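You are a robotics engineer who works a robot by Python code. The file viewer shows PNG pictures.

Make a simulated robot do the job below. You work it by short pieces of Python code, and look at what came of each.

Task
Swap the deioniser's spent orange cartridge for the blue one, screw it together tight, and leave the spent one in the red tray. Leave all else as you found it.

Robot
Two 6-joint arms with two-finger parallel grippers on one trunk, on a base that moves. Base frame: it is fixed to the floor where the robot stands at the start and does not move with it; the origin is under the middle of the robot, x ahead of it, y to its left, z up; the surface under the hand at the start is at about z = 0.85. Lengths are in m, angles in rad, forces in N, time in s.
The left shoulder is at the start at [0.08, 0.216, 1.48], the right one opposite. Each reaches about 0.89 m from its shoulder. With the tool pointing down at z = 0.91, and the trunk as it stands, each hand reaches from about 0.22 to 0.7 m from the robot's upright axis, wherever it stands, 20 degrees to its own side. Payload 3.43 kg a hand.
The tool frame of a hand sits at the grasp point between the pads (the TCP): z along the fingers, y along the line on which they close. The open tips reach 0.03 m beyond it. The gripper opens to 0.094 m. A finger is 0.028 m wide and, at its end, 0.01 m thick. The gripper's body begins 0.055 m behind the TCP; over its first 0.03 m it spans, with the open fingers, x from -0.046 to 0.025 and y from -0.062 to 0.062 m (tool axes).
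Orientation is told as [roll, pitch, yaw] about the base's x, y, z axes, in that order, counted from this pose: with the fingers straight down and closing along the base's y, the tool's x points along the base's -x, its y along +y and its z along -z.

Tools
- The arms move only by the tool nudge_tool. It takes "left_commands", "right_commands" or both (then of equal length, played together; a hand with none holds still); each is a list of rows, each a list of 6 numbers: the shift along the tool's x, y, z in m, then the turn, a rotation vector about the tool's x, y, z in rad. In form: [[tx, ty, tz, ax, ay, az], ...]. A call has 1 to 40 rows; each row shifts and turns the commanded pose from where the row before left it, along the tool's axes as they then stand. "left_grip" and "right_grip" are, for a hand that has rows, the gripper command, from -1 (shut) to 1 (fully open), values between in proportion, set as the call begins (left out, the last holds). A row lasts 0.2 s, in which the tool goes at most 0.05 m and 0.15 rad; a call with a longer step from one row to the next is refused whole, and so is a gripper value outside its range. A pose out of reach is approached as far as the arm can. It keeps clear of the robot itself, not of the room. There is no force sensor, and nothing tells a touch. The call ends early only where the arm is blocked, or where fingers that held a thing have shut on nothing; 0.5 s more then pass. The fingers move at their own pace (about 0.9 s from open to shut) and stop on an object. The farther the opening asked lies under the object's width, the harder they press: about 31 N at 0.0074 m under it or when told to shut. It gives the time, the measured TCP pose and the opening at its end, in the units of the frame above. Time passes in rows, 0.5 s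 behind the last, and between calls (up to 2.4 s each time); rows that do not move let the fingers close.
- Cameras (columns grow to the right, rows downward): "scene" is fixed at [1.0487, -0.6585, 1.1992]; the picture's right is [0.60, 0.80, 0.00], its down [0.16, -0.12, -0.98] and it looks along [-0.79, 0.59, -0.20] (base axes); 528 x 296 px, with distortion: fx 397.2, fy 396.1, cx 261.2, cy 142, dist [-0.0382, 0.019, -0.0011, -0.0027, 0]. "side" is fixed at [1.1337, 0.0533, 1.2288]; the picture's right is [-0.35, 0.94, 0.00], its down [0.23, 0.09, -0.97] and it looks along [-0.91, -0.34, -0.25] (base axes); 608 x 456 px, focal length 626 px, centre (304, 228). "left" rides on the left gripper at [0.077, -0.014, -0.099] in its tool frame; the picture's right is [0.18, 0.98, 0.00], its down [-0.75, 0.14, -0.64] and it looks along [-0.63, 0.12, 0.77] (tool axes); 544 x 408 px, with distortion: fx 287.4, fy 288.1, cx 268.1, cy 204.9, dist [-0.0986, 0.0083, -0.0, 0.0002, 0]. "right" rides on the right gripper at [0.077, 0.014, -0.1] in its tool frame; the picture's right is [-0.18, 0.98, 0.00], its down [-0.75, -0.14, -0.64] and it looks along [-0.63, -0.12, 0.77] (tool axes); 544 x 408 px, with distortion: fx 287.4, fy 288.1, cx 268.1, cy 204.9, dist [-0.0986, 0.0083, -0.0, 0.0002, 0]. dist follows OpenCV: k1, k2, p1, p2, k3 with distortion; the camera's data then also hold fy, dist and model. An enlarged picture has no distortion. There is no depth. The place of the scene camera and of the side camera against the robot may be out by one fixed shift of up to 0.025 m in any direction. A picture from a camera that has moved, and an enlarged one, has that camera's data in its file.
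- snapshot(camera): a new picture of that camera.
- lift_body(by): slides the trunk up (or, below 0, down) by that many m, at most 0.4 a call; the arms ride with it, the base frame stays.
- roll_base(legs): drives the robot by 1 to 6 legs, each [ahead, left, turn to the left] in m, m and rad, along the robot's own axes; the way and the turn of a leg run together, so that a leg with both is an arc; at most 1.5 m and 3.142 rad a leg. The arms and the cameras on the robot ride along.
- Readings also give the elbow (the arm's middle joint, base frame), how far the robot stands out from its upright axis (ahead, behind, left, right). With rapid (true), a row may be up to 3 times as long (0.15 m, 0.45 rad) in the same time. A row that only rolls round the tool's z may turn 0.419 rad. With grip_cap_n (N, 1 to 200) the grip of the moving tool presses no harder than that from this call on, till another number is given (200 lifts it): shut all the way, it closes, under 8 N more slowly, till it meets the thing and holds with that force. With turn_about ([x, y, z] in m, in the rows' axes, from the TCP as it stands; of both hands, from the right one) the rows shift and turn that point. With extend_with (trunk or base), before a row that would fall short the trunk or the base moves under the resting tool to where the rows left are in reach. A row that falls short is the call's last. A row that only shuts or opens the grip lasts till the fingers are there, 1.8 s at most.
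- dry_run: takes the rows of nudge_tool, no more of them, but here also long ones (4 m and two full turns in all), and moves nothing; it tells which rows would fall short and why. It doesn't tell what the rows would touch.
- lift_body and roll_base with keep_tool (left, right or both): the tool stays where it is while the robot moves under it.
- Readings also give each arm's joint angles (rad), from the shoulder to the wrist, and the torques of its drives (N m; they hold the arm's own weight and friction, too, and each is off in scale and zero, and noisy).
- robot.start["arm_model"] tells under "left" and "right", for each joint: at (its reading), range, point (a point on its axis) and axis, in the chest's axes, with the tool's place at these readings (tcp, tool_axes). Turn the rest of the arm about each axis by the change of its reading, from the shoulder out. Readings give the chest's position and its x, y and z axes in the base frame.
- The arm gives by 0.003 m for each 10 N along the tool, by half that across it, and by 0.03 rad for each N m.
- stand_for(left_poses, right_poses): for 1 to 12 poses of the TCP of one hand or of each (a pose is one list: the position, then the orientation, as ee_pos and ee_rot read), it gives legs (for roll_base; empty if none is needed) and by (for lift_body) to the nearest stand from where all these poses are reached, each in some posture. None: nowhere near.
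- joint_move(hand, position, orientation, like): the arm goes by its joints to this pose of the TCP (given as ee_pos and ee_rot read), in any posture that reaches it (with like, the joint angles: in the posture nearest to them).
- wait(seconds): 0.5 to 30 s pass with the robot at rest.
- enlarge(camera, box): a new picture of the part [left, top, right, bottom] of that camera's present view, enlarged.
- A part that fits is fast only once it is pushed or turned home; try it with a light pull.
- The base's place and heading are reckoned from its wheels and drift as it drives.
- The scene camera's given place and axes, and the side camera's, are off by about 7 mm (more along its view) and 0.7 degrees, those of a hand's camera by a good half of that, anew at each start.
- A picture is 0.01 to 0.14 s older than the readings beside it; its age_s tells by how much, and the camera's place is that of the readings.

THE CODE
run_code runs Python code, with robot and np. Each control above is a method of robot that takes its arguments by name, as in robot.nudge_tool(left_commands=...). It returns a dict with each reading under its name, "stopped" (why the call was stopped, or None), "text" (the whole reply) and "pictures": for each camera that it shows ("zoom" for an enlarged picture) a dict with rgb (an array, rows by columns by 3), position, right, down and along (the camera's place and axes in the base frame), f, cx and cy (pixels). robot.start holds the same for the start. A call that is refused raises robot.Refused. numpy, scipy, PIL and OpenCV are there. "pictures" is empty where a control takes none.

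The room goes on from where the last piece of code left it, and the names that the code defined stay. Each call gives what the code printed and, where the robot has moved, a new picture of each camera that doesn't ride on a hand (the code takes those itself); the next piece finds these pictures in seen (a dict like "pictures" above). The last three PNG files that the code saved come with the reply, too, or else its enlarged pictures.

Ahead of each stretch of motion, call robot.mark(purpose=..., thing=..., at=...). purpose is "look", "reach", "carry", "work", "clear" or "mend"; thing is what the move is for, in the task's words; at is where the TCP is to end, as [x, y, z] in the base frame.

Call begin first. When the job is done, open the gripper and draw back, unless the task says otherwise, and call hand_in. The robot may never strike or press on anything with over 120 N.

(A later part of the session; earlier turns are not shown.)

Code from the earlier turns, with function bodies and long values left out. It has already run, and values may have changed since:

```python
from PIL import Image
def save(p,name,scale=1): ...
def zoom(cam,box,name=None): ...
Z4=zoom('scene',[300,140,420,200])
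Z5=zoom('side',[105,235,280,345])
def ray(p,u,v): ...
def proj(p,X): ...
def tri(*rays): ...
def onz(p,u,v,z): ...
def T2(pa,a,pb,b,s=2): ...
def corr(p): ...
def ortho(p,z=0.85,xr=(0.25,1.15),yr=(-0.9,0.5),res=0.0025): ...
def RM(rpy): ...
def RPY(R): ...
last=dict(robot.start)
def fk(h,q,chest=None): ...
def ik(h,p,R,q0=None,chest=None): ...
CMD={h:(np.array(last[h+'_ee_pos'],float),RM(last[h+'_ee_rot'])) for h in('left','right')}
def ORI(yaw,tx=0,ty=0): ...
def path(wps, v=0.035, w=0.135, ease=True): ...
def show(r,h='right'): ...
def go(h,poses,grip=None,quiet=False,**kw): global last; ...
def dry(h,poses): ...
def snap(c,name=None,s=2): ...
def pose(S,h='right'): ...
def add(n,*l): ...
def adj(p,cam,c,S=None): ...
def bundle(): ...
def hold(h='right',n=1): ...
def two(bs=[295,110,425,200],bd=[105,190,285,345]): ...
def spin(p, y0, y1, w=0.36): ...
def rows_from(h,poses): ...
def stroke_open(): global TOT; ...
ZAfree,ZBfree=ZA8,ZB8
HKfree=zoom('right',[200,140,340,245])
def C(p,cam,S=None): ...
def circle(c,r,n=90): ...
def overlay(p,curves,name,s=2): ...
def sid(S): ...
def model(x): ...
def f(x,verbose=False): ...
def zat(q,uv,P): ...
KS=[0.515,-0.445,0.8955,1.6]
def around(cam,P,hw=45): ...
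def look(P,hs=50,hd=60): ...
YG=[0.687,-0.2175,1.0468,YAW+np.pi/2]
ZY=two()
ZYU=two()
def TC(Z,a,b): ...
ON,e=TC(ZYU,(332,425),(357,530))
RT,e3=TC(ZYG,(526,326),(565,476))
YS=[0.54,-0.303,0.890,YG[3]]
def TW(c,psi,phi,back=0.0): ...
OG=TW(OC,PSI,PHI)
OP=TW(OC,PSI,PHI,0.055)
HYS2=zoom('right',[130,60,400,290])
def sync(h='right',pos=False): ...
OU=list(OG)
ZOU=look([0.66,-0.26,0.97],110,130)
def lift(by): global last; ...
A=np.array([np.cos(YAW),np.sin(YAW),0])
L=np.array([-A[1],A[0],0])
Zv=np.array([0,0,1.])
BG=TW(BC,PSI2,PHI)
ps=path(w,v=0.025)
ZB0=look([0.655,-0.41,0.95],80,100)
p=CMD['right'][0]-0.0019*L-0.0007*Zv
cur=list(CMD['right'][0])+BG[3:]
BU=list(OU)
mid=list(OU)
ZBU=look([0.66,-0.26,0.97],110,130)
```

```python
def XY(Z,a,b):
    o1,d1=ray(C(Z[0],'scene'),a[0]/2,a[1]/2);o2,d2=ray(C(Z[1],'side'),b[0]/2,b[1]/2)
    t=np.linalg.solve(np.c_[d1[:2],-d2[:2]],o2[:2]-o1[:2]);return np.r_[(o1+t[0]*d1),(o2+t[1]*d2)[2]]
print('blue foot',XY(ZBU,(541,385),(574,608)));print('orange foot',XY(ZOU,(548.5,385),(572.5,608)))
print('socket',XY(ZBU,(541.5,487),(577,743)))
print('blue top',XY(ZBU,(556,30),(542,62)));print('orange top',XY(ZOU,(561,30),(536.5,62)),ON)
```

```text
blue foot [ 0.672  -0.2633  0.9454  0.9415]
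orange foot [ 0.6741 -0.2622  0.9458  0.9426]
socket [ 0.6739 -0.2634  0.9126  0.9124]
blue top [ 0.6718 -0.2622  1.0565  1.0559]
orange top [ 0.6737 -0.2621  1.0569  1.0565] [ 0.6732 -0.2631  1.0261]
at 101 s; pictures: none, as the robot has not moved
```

```python
BI=list(OG);BI[0]=BU[0]+0.0015;BI[1]-=0.0002;BI[2]-=0.0012
R=CMD['right'][1]
go('right',[(np.array([BI[0],BI[1],BI[2]+d]),R) for d in (0.036,0.029,0.023,0.018,0.012,0.006,0.002,0)])
SBI=dict(last)
ZBI=look([0.66,-0.26,0.97],110,110)
```

```text
t 102.6 stop None pos [0.6588, -0.2604, 1.0] rot [0.001, -0.909, -0.116] w 0.0463 err [-0.0015  0.0018  0.0027] rerr [ 0.0004 -0.0015  0.0048]
   q [0.063, 0.176, 0.0, 1.501, -0.061, -0.77, 0.077] tau [-0.25, 12.55, -0.1, 6.72, -0.05, 0.86, -0.02] chest [0.0011, 0.0001, 1.4793]
at 103 s; pictures: scene, side, z1.png, z2.png
```

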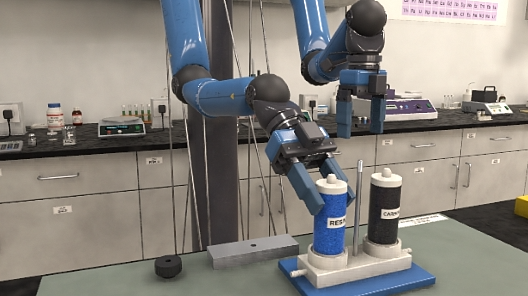

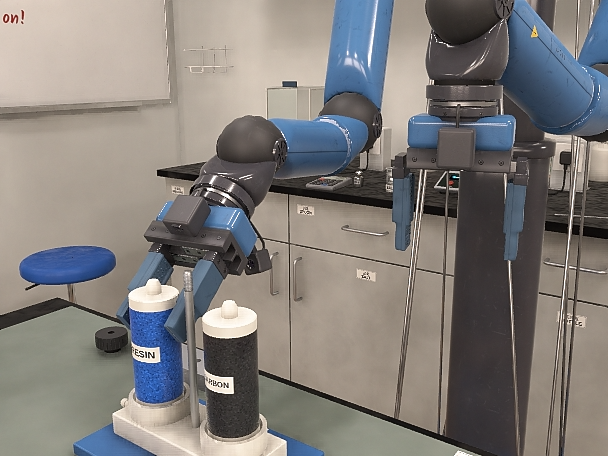

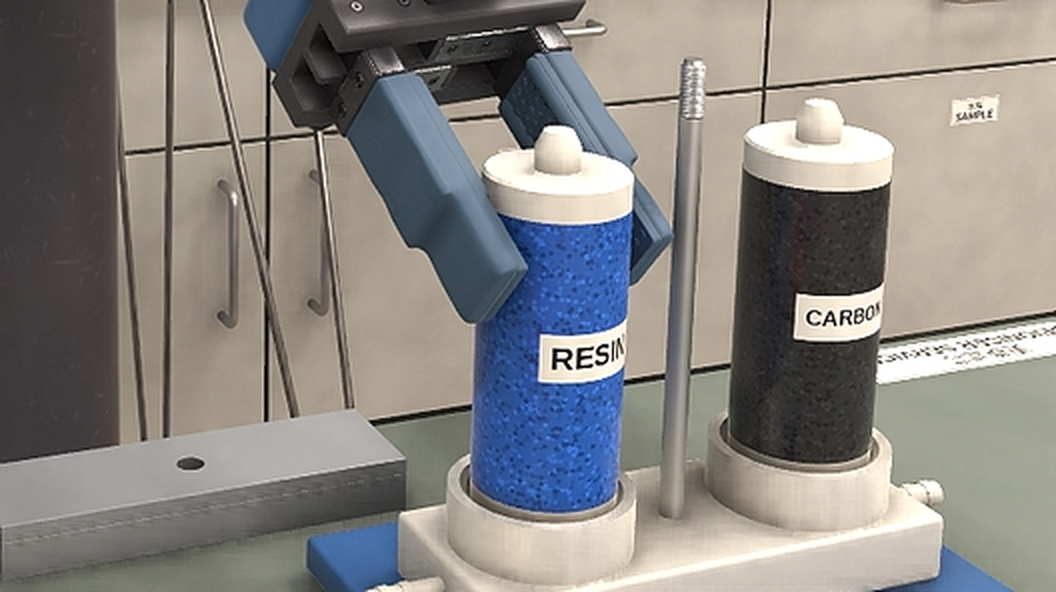

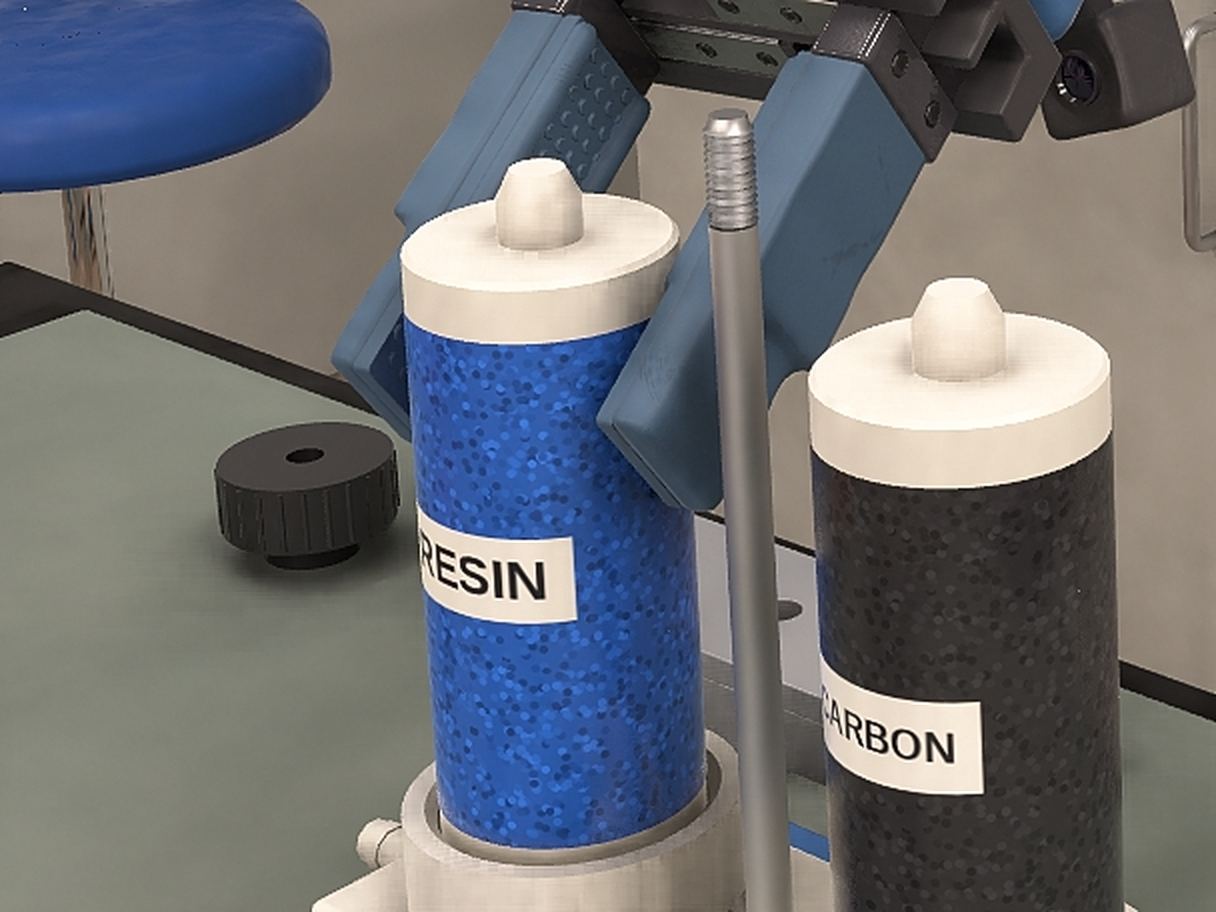

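```python
robot.mark(purpose='clear',thing="the blue cartridge",at=[float(v) for v in BI[:3]])
go('right',hold(),grip=0.26)
YP=list(YS);YP[2]=0.891
robot.mark(purpose='reach',thing="the top yoke",at=YP[:3])
w=[BI,OP,[0.555,-0.268,0.982,0.4,OG[4]*0.62,OG[5]*0.62],[0.54,-0.302,0.93,YG[3]],YP]
ps=path(w,v=0.024)
for p,R in ps[:5]+ps[-7:]: print(p,RPY(R))
```

```text
t 103.4 stop None pos [0.6594, -0.2601, 0.9989] rot [0.0, -0.903, -0.117] w 0.0591 err [-0.0009  0.0021  0.0016] rerr [0.0005 0.0045 0.003 ]
   q [0.063, 0.176, 0.0, 1.499, -0.061, -0.773, 0.077] tau [0.51, 14.2, 0.15, 7.68, -0.13, 0.84, -0.05] chest [0.0009, 0.0002, 1.4792]
[ 0.6525 -0.2608  0.9977] [ 0.     -0.9076 -0.12  ]
[ 0.6369 -0.2582  0.9982] [ 0.     -0.9076 -0.12  ]
[ 0.6133 -0.2552  0.9985] [ 0.     -0.9076 -0.12  ]
[ 0.59   -0.2559  0.9972] [-0.0559 -0.875  -0.0472]
[ 0.5765 -0.2586  0.9939] [-0.1611 -0.7892  0.105 ]
[ 0.5444 -0.2866  0.964 ] [-0.1943 -0.1084  0.9479]
[ 0.5428 -0.291   0.959 ] [-0.1394 -0.0587  1.0548]
[ 0.5414 -0.2956  0.9521] [-0.077  -0.0227  1.165 ]
[ 0.5402 -0.3007  0.9384] [-0.0099 -0.0017  1.277 ]
[ 0.54   -0.3027  0.9148] [0.     0.     1.2931]
[ 0.54   -0.303   0.8989] [0.     0.     1.2931]
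[ 0.54  -0.303  0.891] [0.     0.     1.2931]
at 103 s; pictures: scene, side
```

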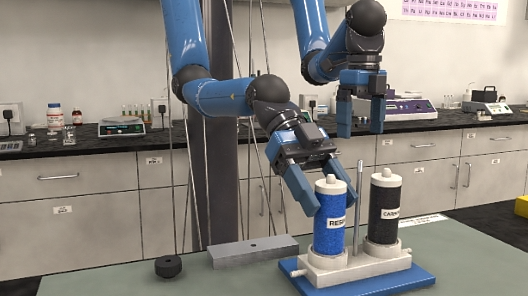

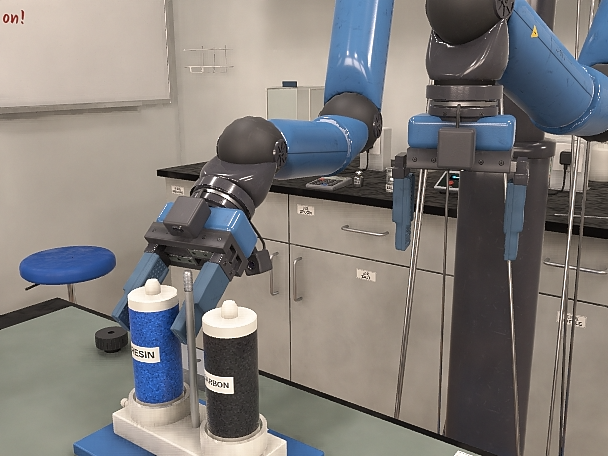

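```python
sync(pos=True)
YP[3]=1.288
w[0]=list(CMD['right'][0])+BI[3:];w[3][3]=1.288;w[4]=YP
go('right',path(w,v=0.024))
SYP=dict(last);HYP=zoom('right',[130,60,400,290])
ZYP=look([YS[0],YS[1],0.88],60,80)
Image.fromarray(np.hstack([HYS2['rgb'],HYP['rgb']]).astype(np.uint8)).save('z2.png')
ZN=(zoom('scene',[295,110,425,200]),zoom('side',[105,190,285,345]));save(ZN[1],'z3.png',2)
```

```text
t 107.6 stop None pos [0.5406, -0.3043, 0.8911] rot [-0.002, -0.003, 1.285] w 0.0591 err [ 0.0006 -0.0013  0.0001] rerr [ 0.0023 -0.0028 -0.003 ]
   q [0.19, 0.332, 0.0, 1.19, 0.003, -1.518, -1.477] tau [0.41, 14.75, -0.06, 6.79, -0.07, -0.15, -0.01] chest [0.0011, 0.0002, 1.4793]
at 108 s; pictures: scene, side, z1.png, z2.png, z3.png
```

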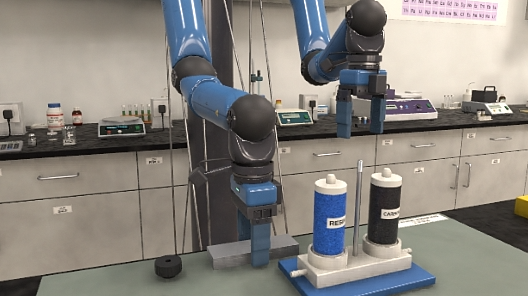

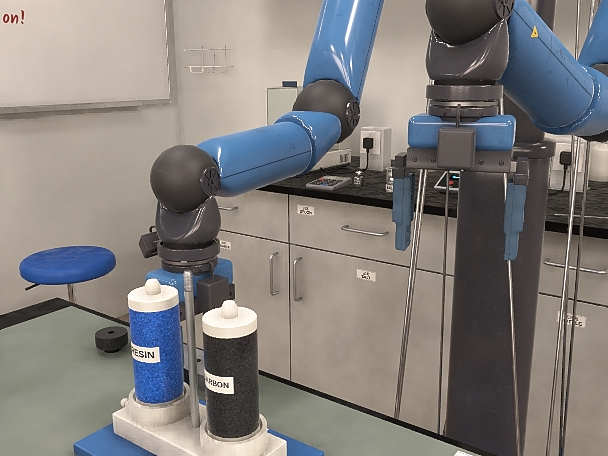

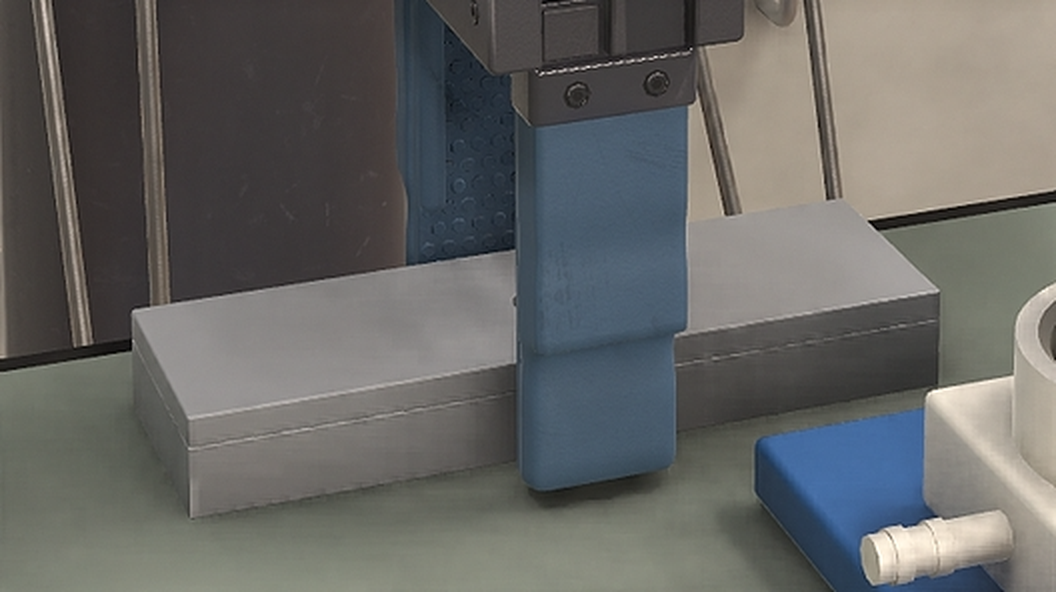

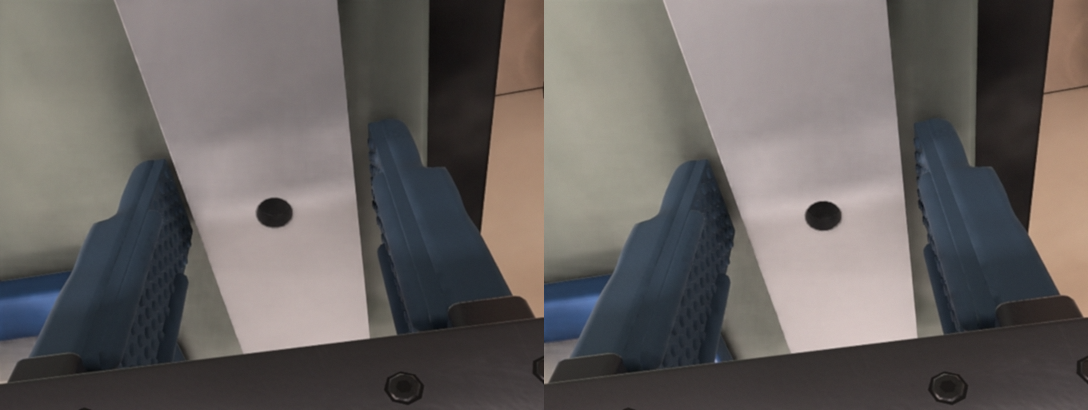

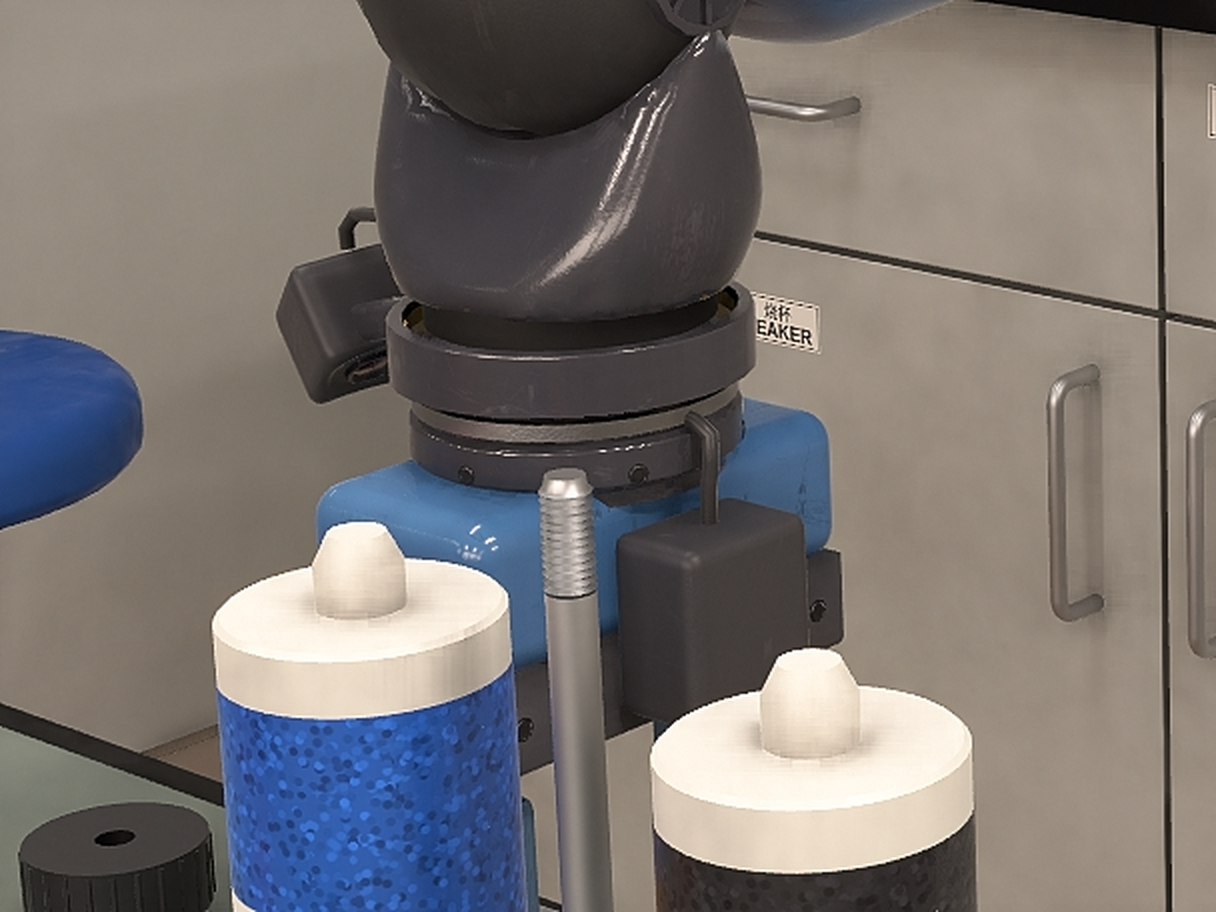

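```python
p=CMD['right'][0]-0.0014*A+0.001*L+0.001*Zv
go('right',[(p,CMD['right'][1])],grip=-1)
cur=list(p)+[YP[3]]
YH=[0.6866,-0.2168,1.0868,1.288]
robot.mark(purpose='carry',thing="the top yoke, back onto the rod and cartridges",at=[YH[0],YH[1],1.047])
w=[cur,[0.54,-0.301,0.93,1.288],[0.57,-0.28,1.035,1.288],[0.635,-0.231,1.093,1.288],YH]
ps=path(w,v=0.028);print(min(ik('right',p,R)[0][5] for p,R in ps))
go('right',ps)
SYH=dict(last);ZYH=two()
```

```text
t 108.7 stop None pos [0.5391, -0.3027, 0.8901] rot [-0.002, -0.003, 1.285] w 0.0459 err [ 0.0002 -0.0011 -0.0019] rerr [ 0.0023 -0.0028 -0.003 ]
   q [0.188, 0.326, 0.0, 1.197, 0.003, -1.522, -1.475] tau [0.79, 14.97, 0.23, 6.92, -0.06, 0.21, -0.08] chest [-0.0003, 0.0003, 1.4784]
-1.9901800239705776
t 111.7 stop None pos [0.6878, -0.218, 1.0866] rot [0.0, -0.003, 1.285] w 0.0459 err [ 0.0012 -0.0012 -0.0002] rerr [ 0.0029 -0.0008 -0.003 ]
   q [0.005, 0.813, 0.0, 0.983, 0.003, -1.792, -1.29] tau [1.12, 23.98, 0.04, 7.04, -0.1, 0.03, -0.11] chest [-0.0001, -0.0003, 1.4793]
at 112 s; pictures: scene, side, z1.png, z2.png
```

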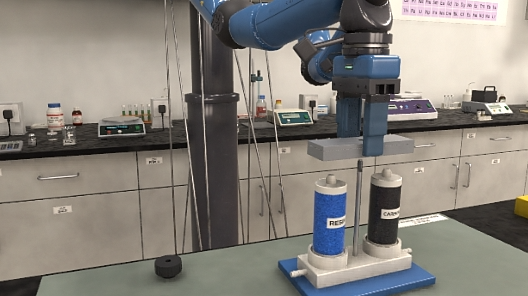

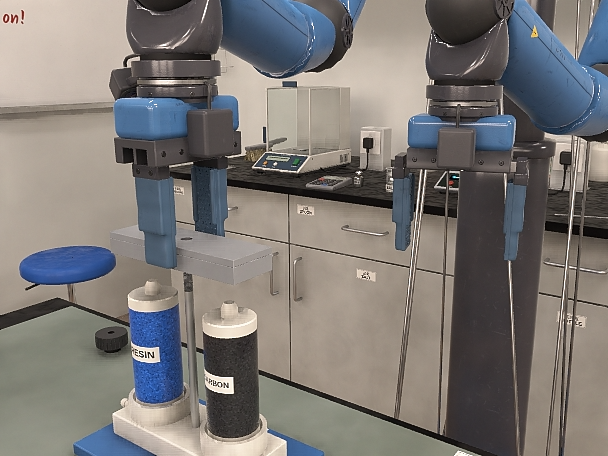

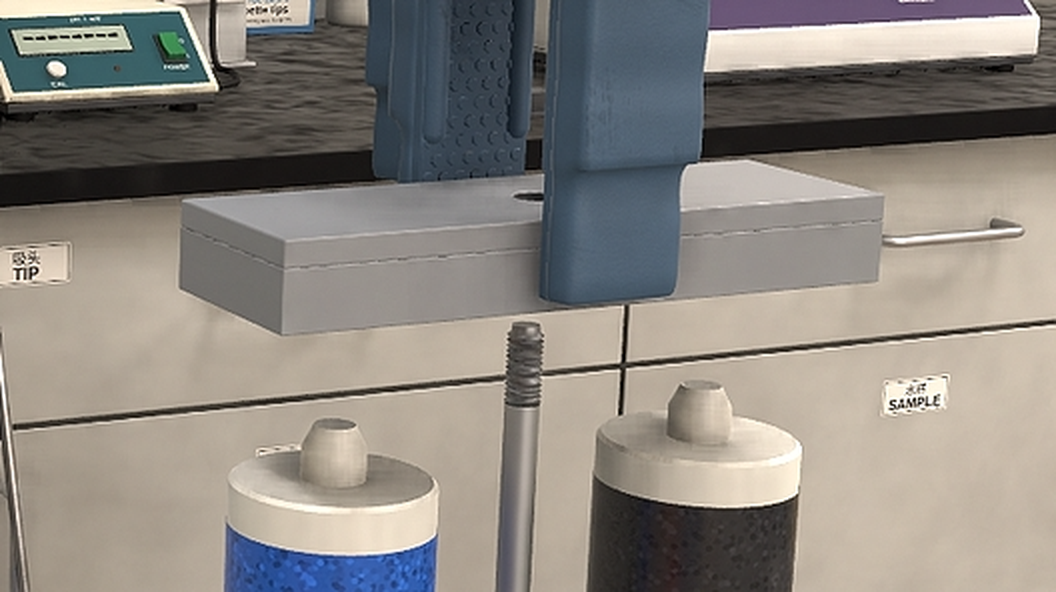

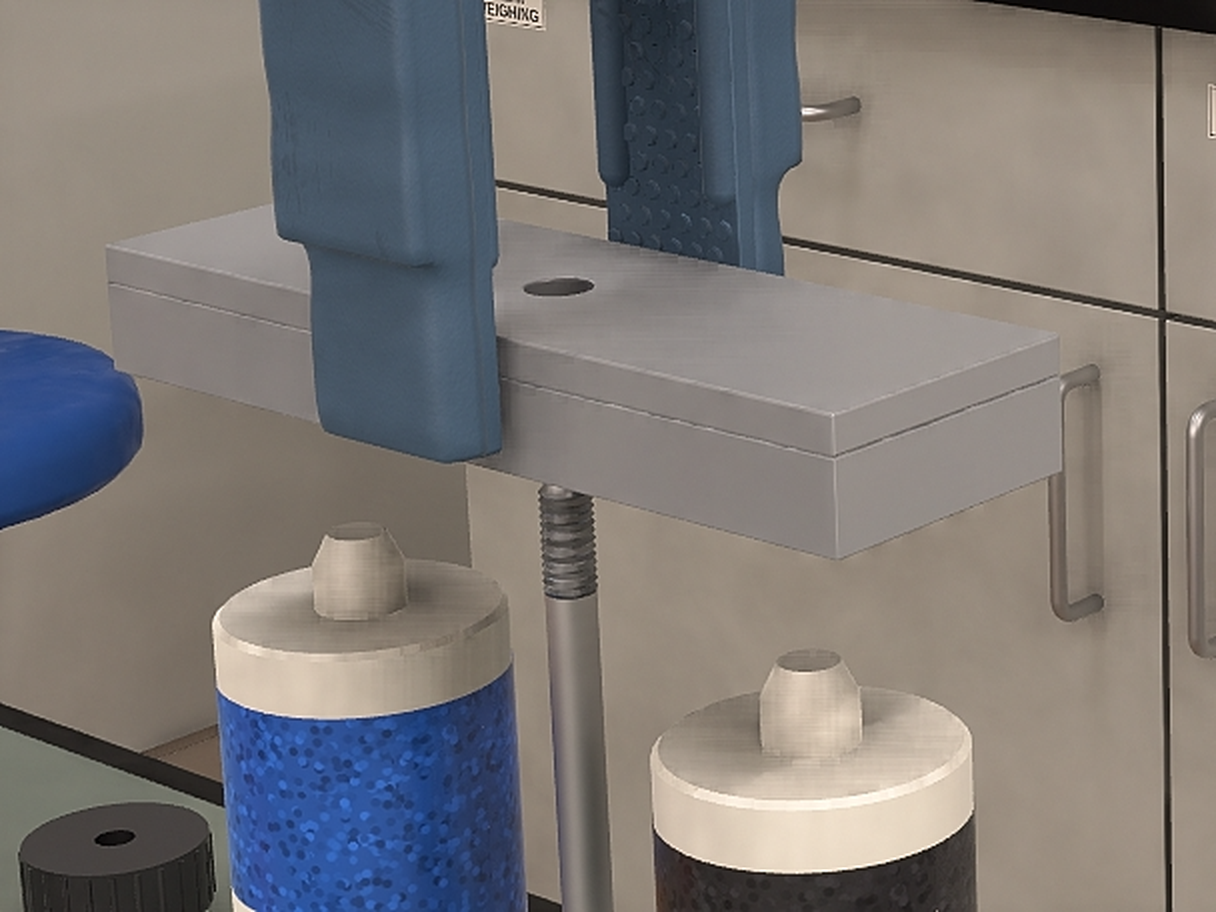

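```python
o1=TC(ZY,(275,427),(123,490))[0];o2=TC(ZY,(867,366),(839,698))[0];o3=TC(ZY,(735,321),(1059,601))[0]
n1=TC(ZYH,(285,241),(106,245))[0];n2=TC(ZYH,(884,195),(833,414))[0];n3=TC(ZYH,(749,160),(1058,335))[0]
u1=TC(ZYU,(280,240),(100,241))[0];u2=TC(ZYU,(880,193),(826,411))[0];u3=TC(ZYU,(745,159),(1050,332))[0]
print(o1,o2,o3);print(n1-o1,n2-o2,n3-o3);print(u1-o1,u2-o2,u3-o3)
print(TC(ZYH,(335,425),(357,531))[0]-ON)
```

```text
[ 0.6876 -0.2947  1.034 ] [ 0.729  -0.1526  1.0338] [ 0.6858 -0.14    1.0338]
[0.0002 0.0008 0.0386] [0.0004 0.0008 0.0387] [0.0003 0.0008 0.0388]
[ 0.     -0.0004  0.039 ] [ 0.0001 -0.0003  0.039 ] [ 0.0001 -0.0005  0.0391]
[0.0005 0.0004 0.0001]
at 112 s; pictures: none, as the robot has not moved
```

```python
p0=CMD['right'][0]+[-0.0002,-0.0007,0];R=CMD['right'][1]
r=go('right',[(p0-d*Zv,R) for d in (0.003,0.007,0.011,0.016)])
if r['right_joint torques'][1]>21 and not r['stopped']:
    r=go('right',[(p0-d*Zv,R) for d in (0.021,0.026,0.030,0.034,0.0375,0.0398)])
ZYD=two()
```

```text
t 113.5 stop None pos [0.6859, -0.22, 1.071] rot [-0.002, -0.003, 1.285] w 0.0459 err [-0.0005 -0.0025  0.0002] rerr [ 0.0023 -0.0028 -0.003 ]
   q [0.007, 0.803, 0.0, 0.951, 0.003, -1.752, -1.292] tau [0.72, 23.42, 0.2, 6.73, -0.02, -0.08, -0.05] chest [-0.0001, -0.0004, 1.4793]
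t 115.0 stop None pos [0.6869, -0.2185, 1.0478] rot [-0.002, -0.003, 1.285] w 0.0459 err [ 0.0005 -0.001   0.0008] rerr [ 0.0023 -0.0028 -0.003 ]
   q [0.005, 0.801, 0.0, 0.881, 0.003, -1.681, -1.29] tau [0.38, 22.95, -0.15, 6.68, 0.06, -0.02, -0.04] chest [-0.0003, -0.0004, 1.4793]
at 115 s; pictures: scene, side, z1.png, z2.png
```

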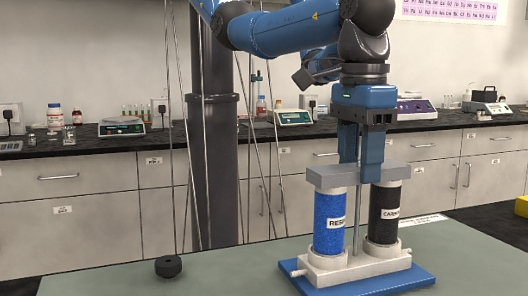

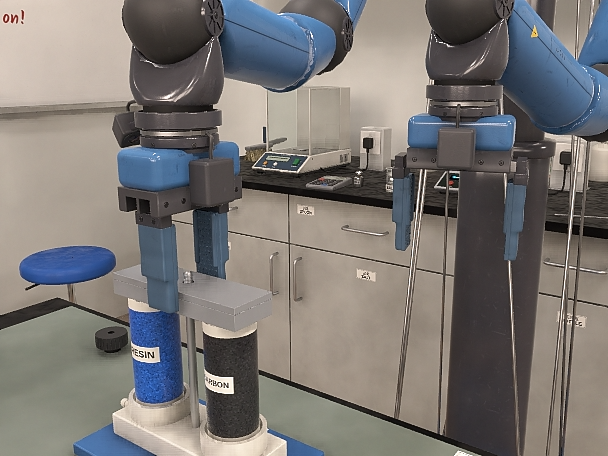

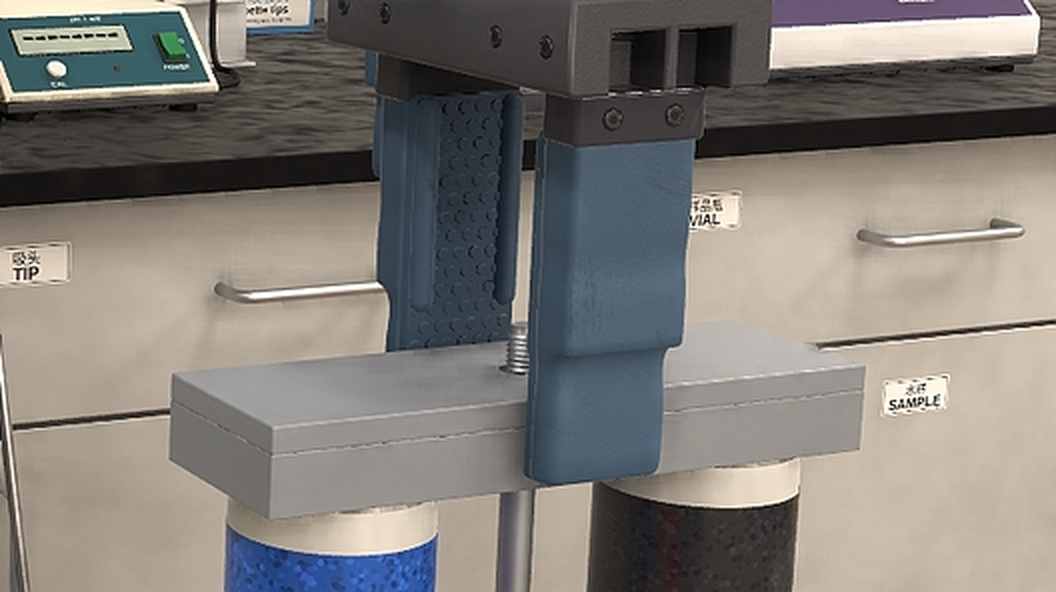

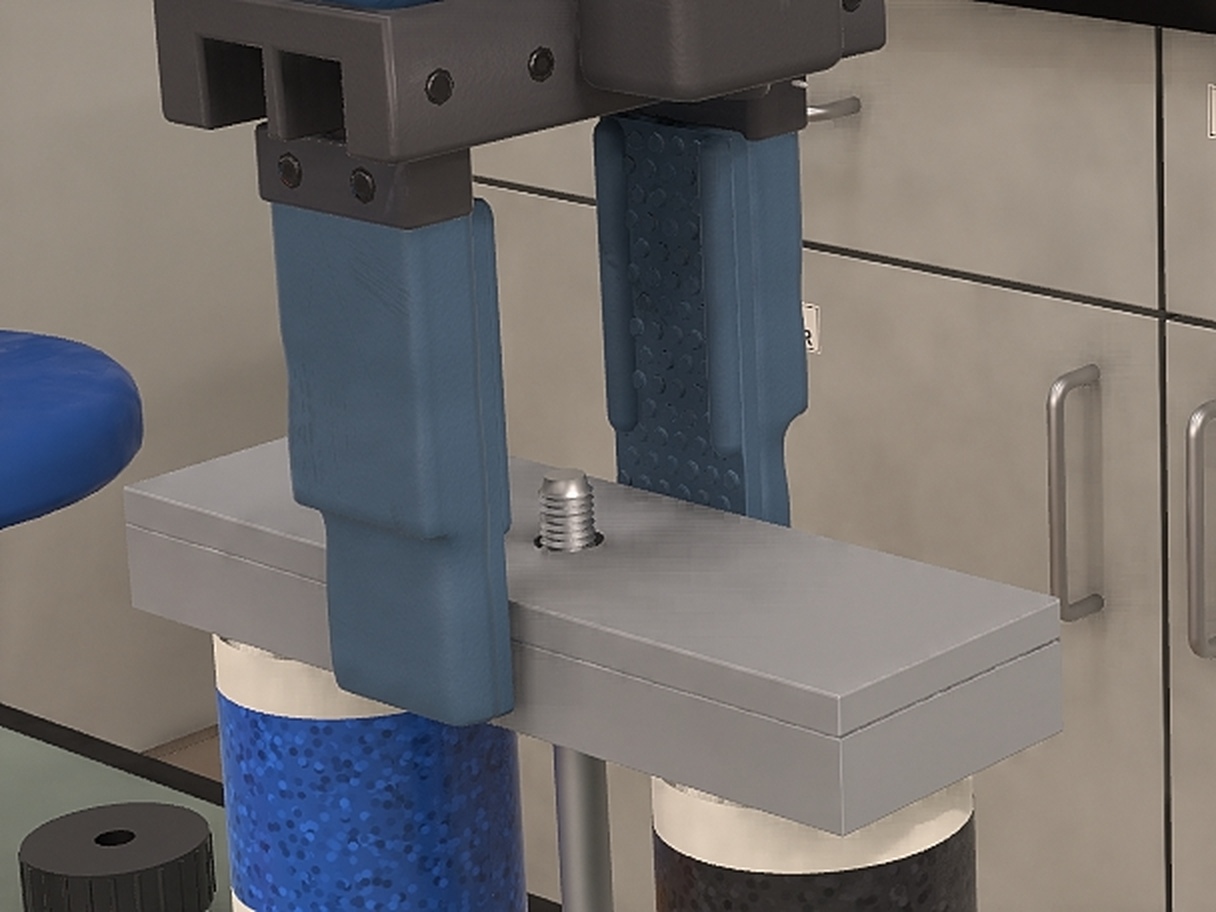

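```python
KN,e=TC(ZB0,(92,379),(676,483));print(KN,e)
cur=list(CMD['right'][0])+[1.288]
robot.mark(purpose='clear',thing="the top yoke",at=[float(v) for v in cur[:3]])
go('right',hold(),grip=0.45)
KG=[0.5142,-0.4432,0.8922,1.6]
robot.mark(purpose='reach',thing="the clamp knob",at=KG[:3])
w=[cur,[0.683,-0.222,1.08,1.288],[0.635,-0.27,1.09,1.33],[0.565,-0.36,1.04,1.45],[KG[0]+0.001,KG[1]+0.002,0.935,1.6],KG]
go('right',path(w,v=0.028))
SKG=dict(last);HKG=zoom('right',[200,140,340,245])
Image.fromarray(np.hstack([HKfree['rgb'],HKG['rgb']]).astype(np.uint8)).save('z3.png')
ZKG=look([KS[0],KS[1],0.88])
```

```text
[ 0.513  -0.4418  0.8827] [8.712375454585008e-05, 8.712375454583144e-05]
t 115.7 stop None pos [0.686, -0.2198, 1.0458] rot [0.0, -0.003, 1.285] w 0.068 err [-0.0004 -0.0023 -0.0012] rerr [ 0.0029 -0.0008 -0.003 ]
   q [0.005, 0.803, 0.0, 0.878, 0.003, -1.679, -1.292] tau [0.6, 22.98, -0.06, 6.54, -0.01, -0.02, -0.09] chest [-0.0002, -0.0003, 1.4792]
t 119.5 stop None pos [0.5145, -0.4433, 0.8909] rot [0.0, -0.008, 1.6] w 0.068 err [ 0.0003 -0.0001 -0.0013] rerr [ 0.008   0.0002 -0.    ]
   q [0.485, 0.408, 0.0, 1.075, 0.005, -1.487, -2.086] tau [0.84, 16.72, -0.02, 6.83, -0.06, 0.04, -0.05] chest [-0.0005, -0.0004, 1.4793]
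at 119 s; pictures: scene, side, z3.png, z1.png, z2.png
```

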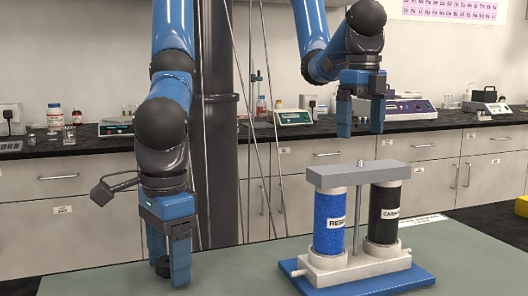

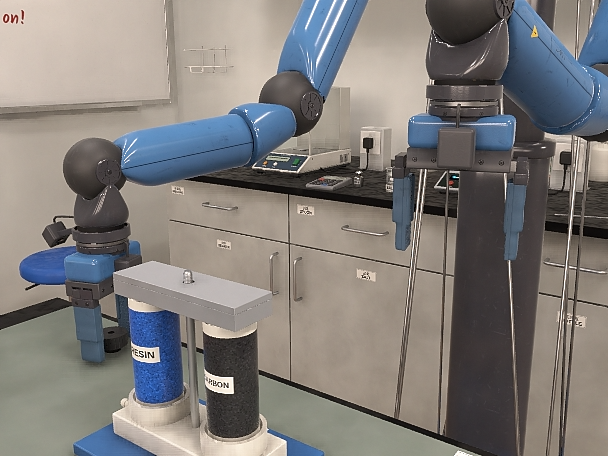

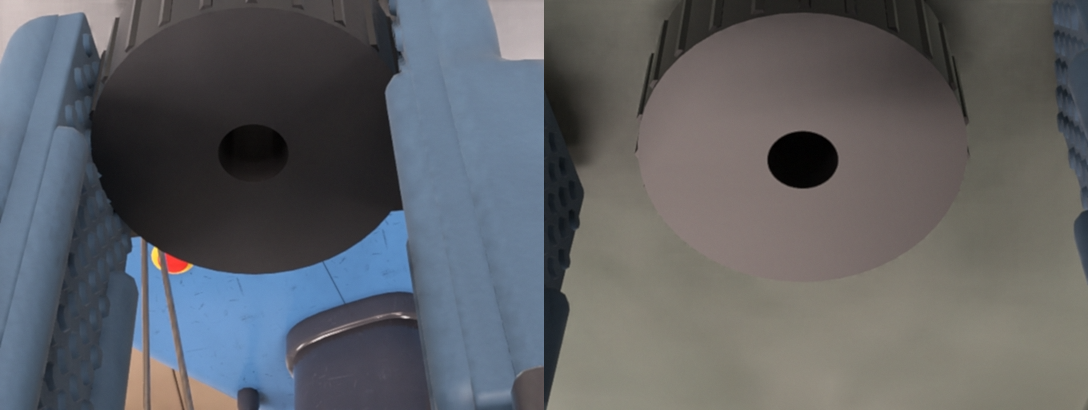

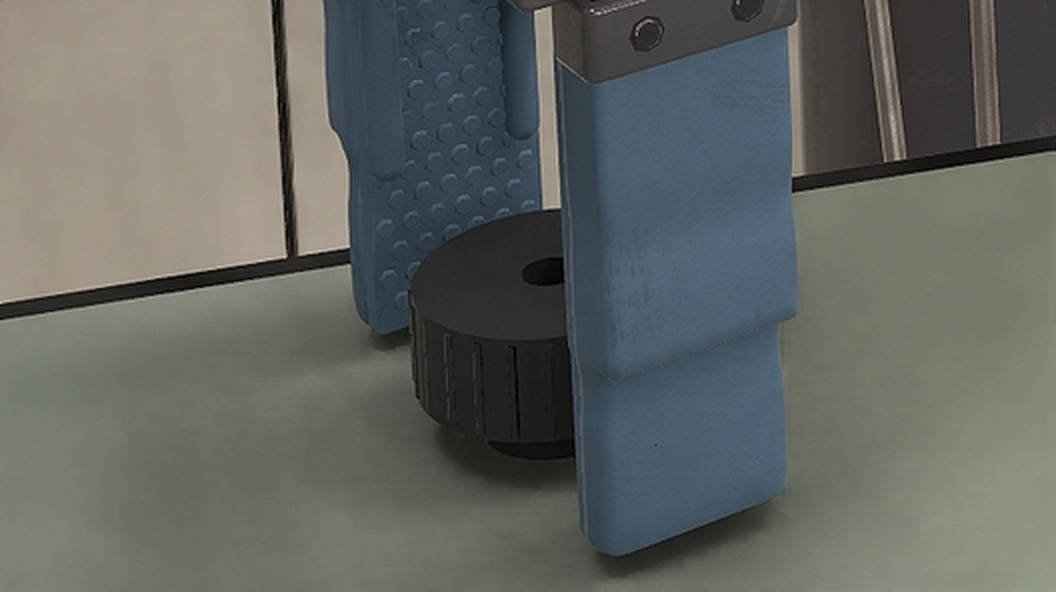

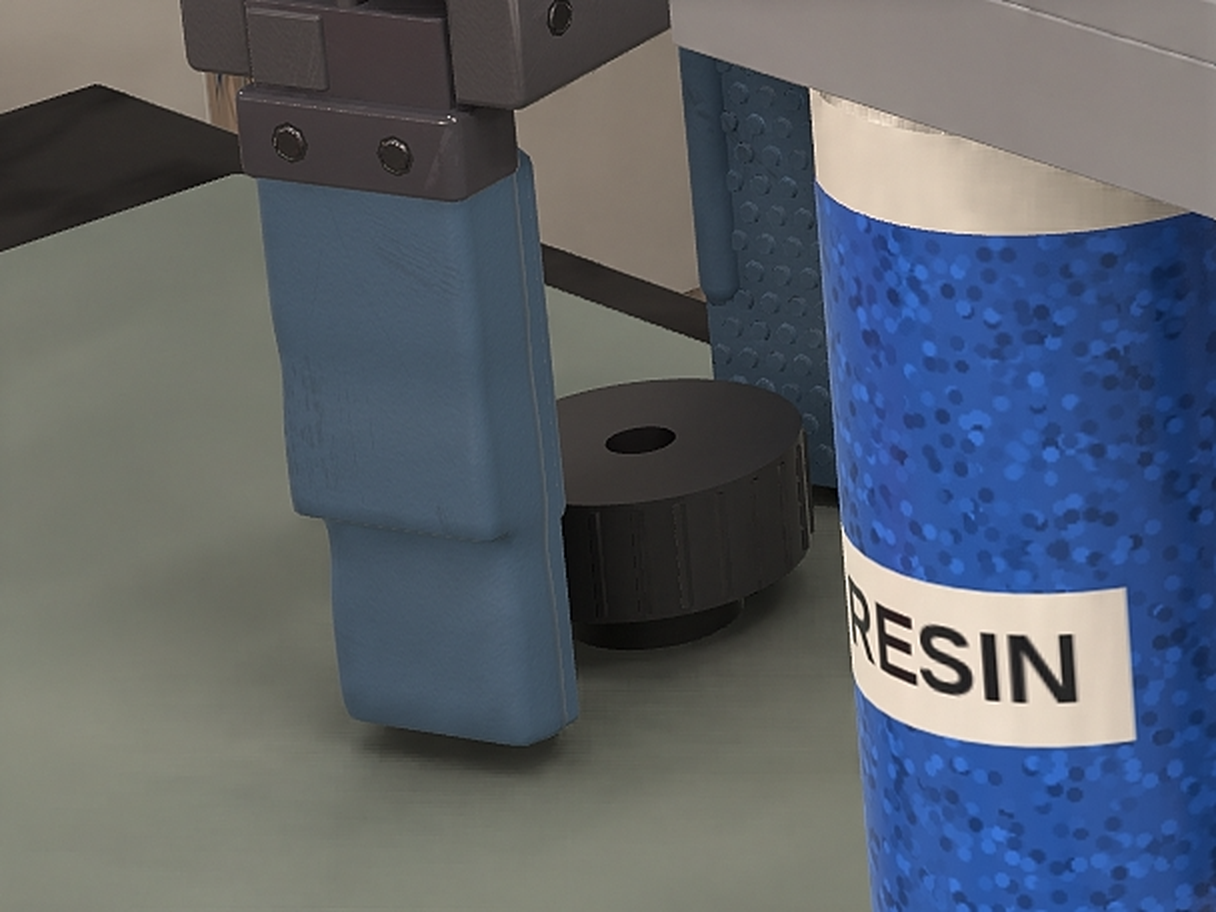

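```python
sync()
p=CMD['right'][0]+[-0.0006,-0.0004,0.002]
go('right',[(p,ORI(1.6))],grip=-1)
HKG2=zoom('right',[200,140,340,245])
KH=[0.6868,-0.2168,1.0885,2.92]
robot.mark(purpose='carry',thing="the clamp knob, onto the rod",at=[KH[0],KH[1],1.073])
w=[list(p)+[1.6],[p[0]+0.001,p[1]+0.002,0.925,1.62],[0.56,-0.365,1.035,2.1],[0.645,-0.255,1.102,2.65],[0.683,-0.22,1.098,2.9],KH]
ps=path(w,v=0.028);print(min(ik('right',p,R)[0][5] for p,R in ps))
go('right',ps)
SKH=dict(last);ZKH=two();HKH=zoom('right',[200,140,340,245])
Image.fromarray(np.hstack([HKfree['rgb'],HKH['rgb']]).astype(np.uint8)).save('z3.png')
```

```text
t 121.4 stop None pos [0.5127, -0.445, 0.8932] rot [0.0, 0.005, 1.599] w 0.0378 err [-0.0009 -0.0014 -0.001 ] rerr [-0.005  -0.0001 -0.001 ]
   q [0.483, 0.401, 0.0, 1.093, -0.003, -1.491, -2.082] tau [0.49, 15.98, 0.14, 5.58, -0.02, 0.37, -0.08] chest [0.0001, 0.0005, 1.4792]
-1.9906948409040357
t 125.3 stop None pos [0.6873, -0.2153, 1.0859] rot [0.002, 0.001, 2.92] w 0.0378 err [ 0.0005  0.0015 -0.0026] rerr [-0.0022 -0.0005 -0.    ]
   q [0.0, 0.812, 0.0, 0.981, -0.002, -1.789, -2.92] tau [1.0, 22.73, 0.0, 7.02, 0.05, -0.06, -0.04] chest [0.0005, 0.0001, 1.4792]
at 125 s; pictures: scene, side, z1.png, z2.png, z3.png
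```

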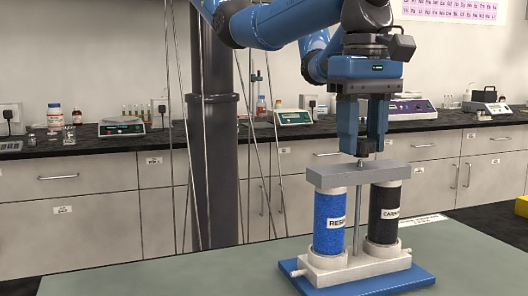

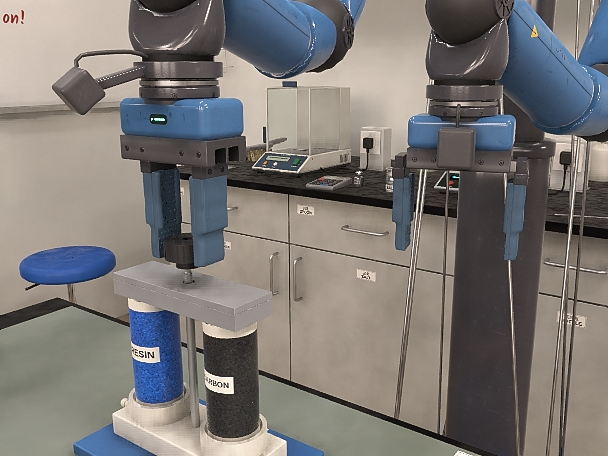

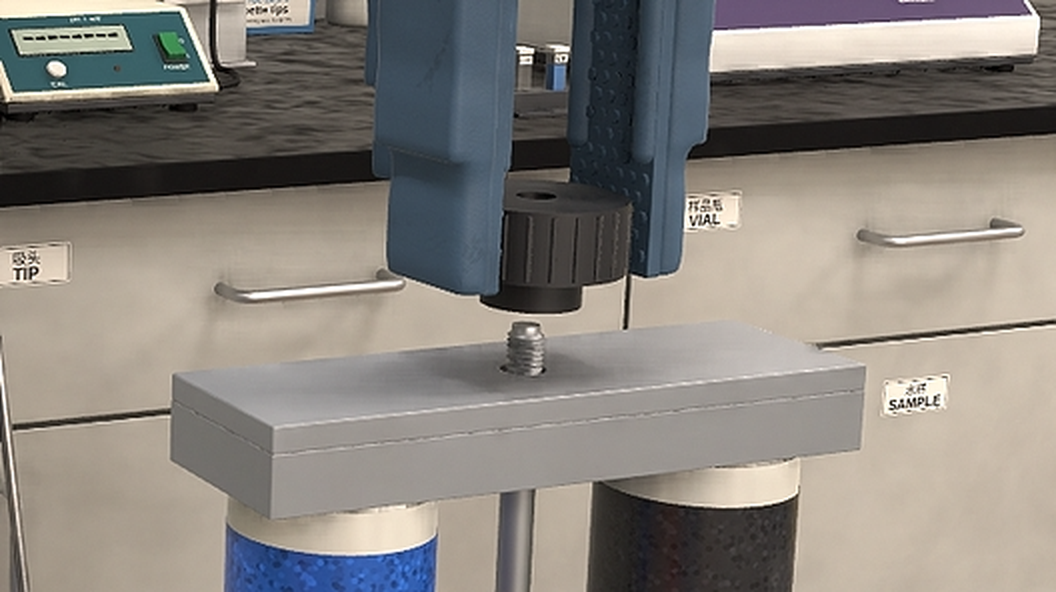

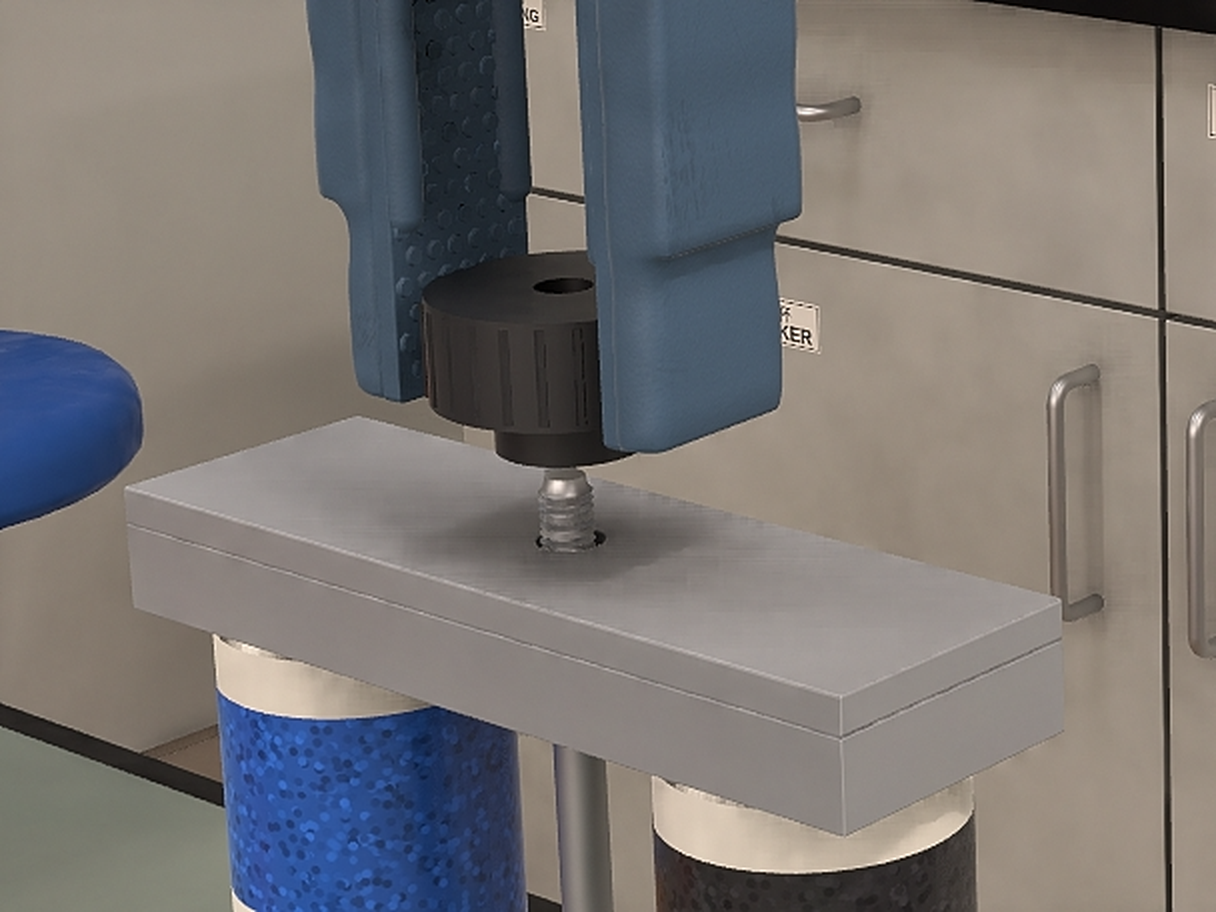

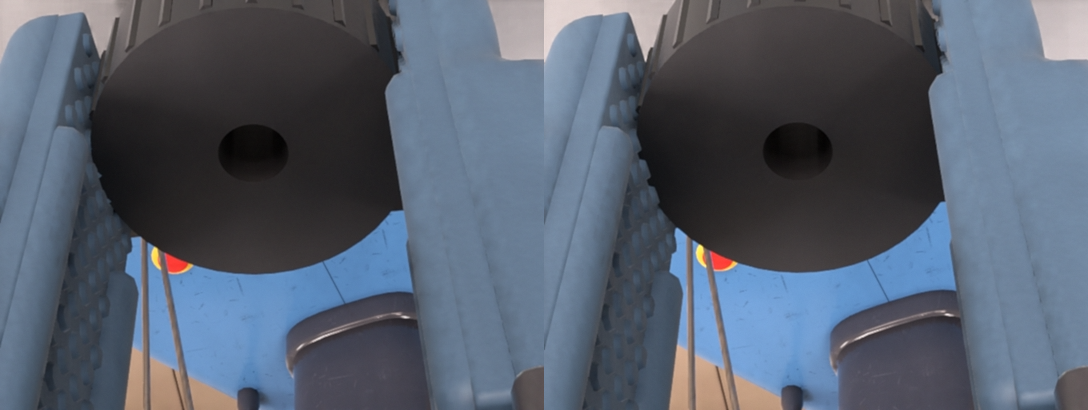

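```python
k0=TC((Z4,Z5),(531,121),(569,214))[0]
kn=TC(ZKH,(536.5,195),(563,286))[0];kf=TC((ZAfree,ZBfree),(531,218),(553.5,318))[0];k4=TC(ZKH,(530,242),(557.5,354))[0]
print(k0,kn-k0,kf-k0,k4-k0,RT)
```

```text
[ 0.6867 -0.2174  1.058 ] [-0.      0.0013  0.0149] [ 0.0002 -0.0004  0.01  ] [ 0.     -0.0001  0.0046] [ 0.6867 -0.2174  1.044 ]
at 125 s; pictures: none, as the robot has not moved
```

```python
p0=CMD['right'][0]+[0,-0.0012,0];R=CMD['right'][1]
K2=p0[:2].copy();ZSEAT=p0[2]-0.0149
go('right',[(p0-d*Zv,R) for d in (0.001,0.004,0.007,0.0095,0.011)])
ZK1=two()
```

```text
t 126.6 stop None pos [0.6875, -0.2175, 1.0762] rot [0.0, 0.001, 2.92] w 0.0378 err [ 0.0007  0.0005 -0.0013] rerr [-0.0002 -0.001   0.    ]
   q [0.003, 0.81, 0.0, 0.951, -0.002, -1.758, -2.923] tau [0.99, 22.18, 0.03, 6.67, -0.15, -0.18, -0.09] chest [0.0, 0.0003, 1.4792]
at 127 s; pictures: scene, side, z1.png, z2.png
```

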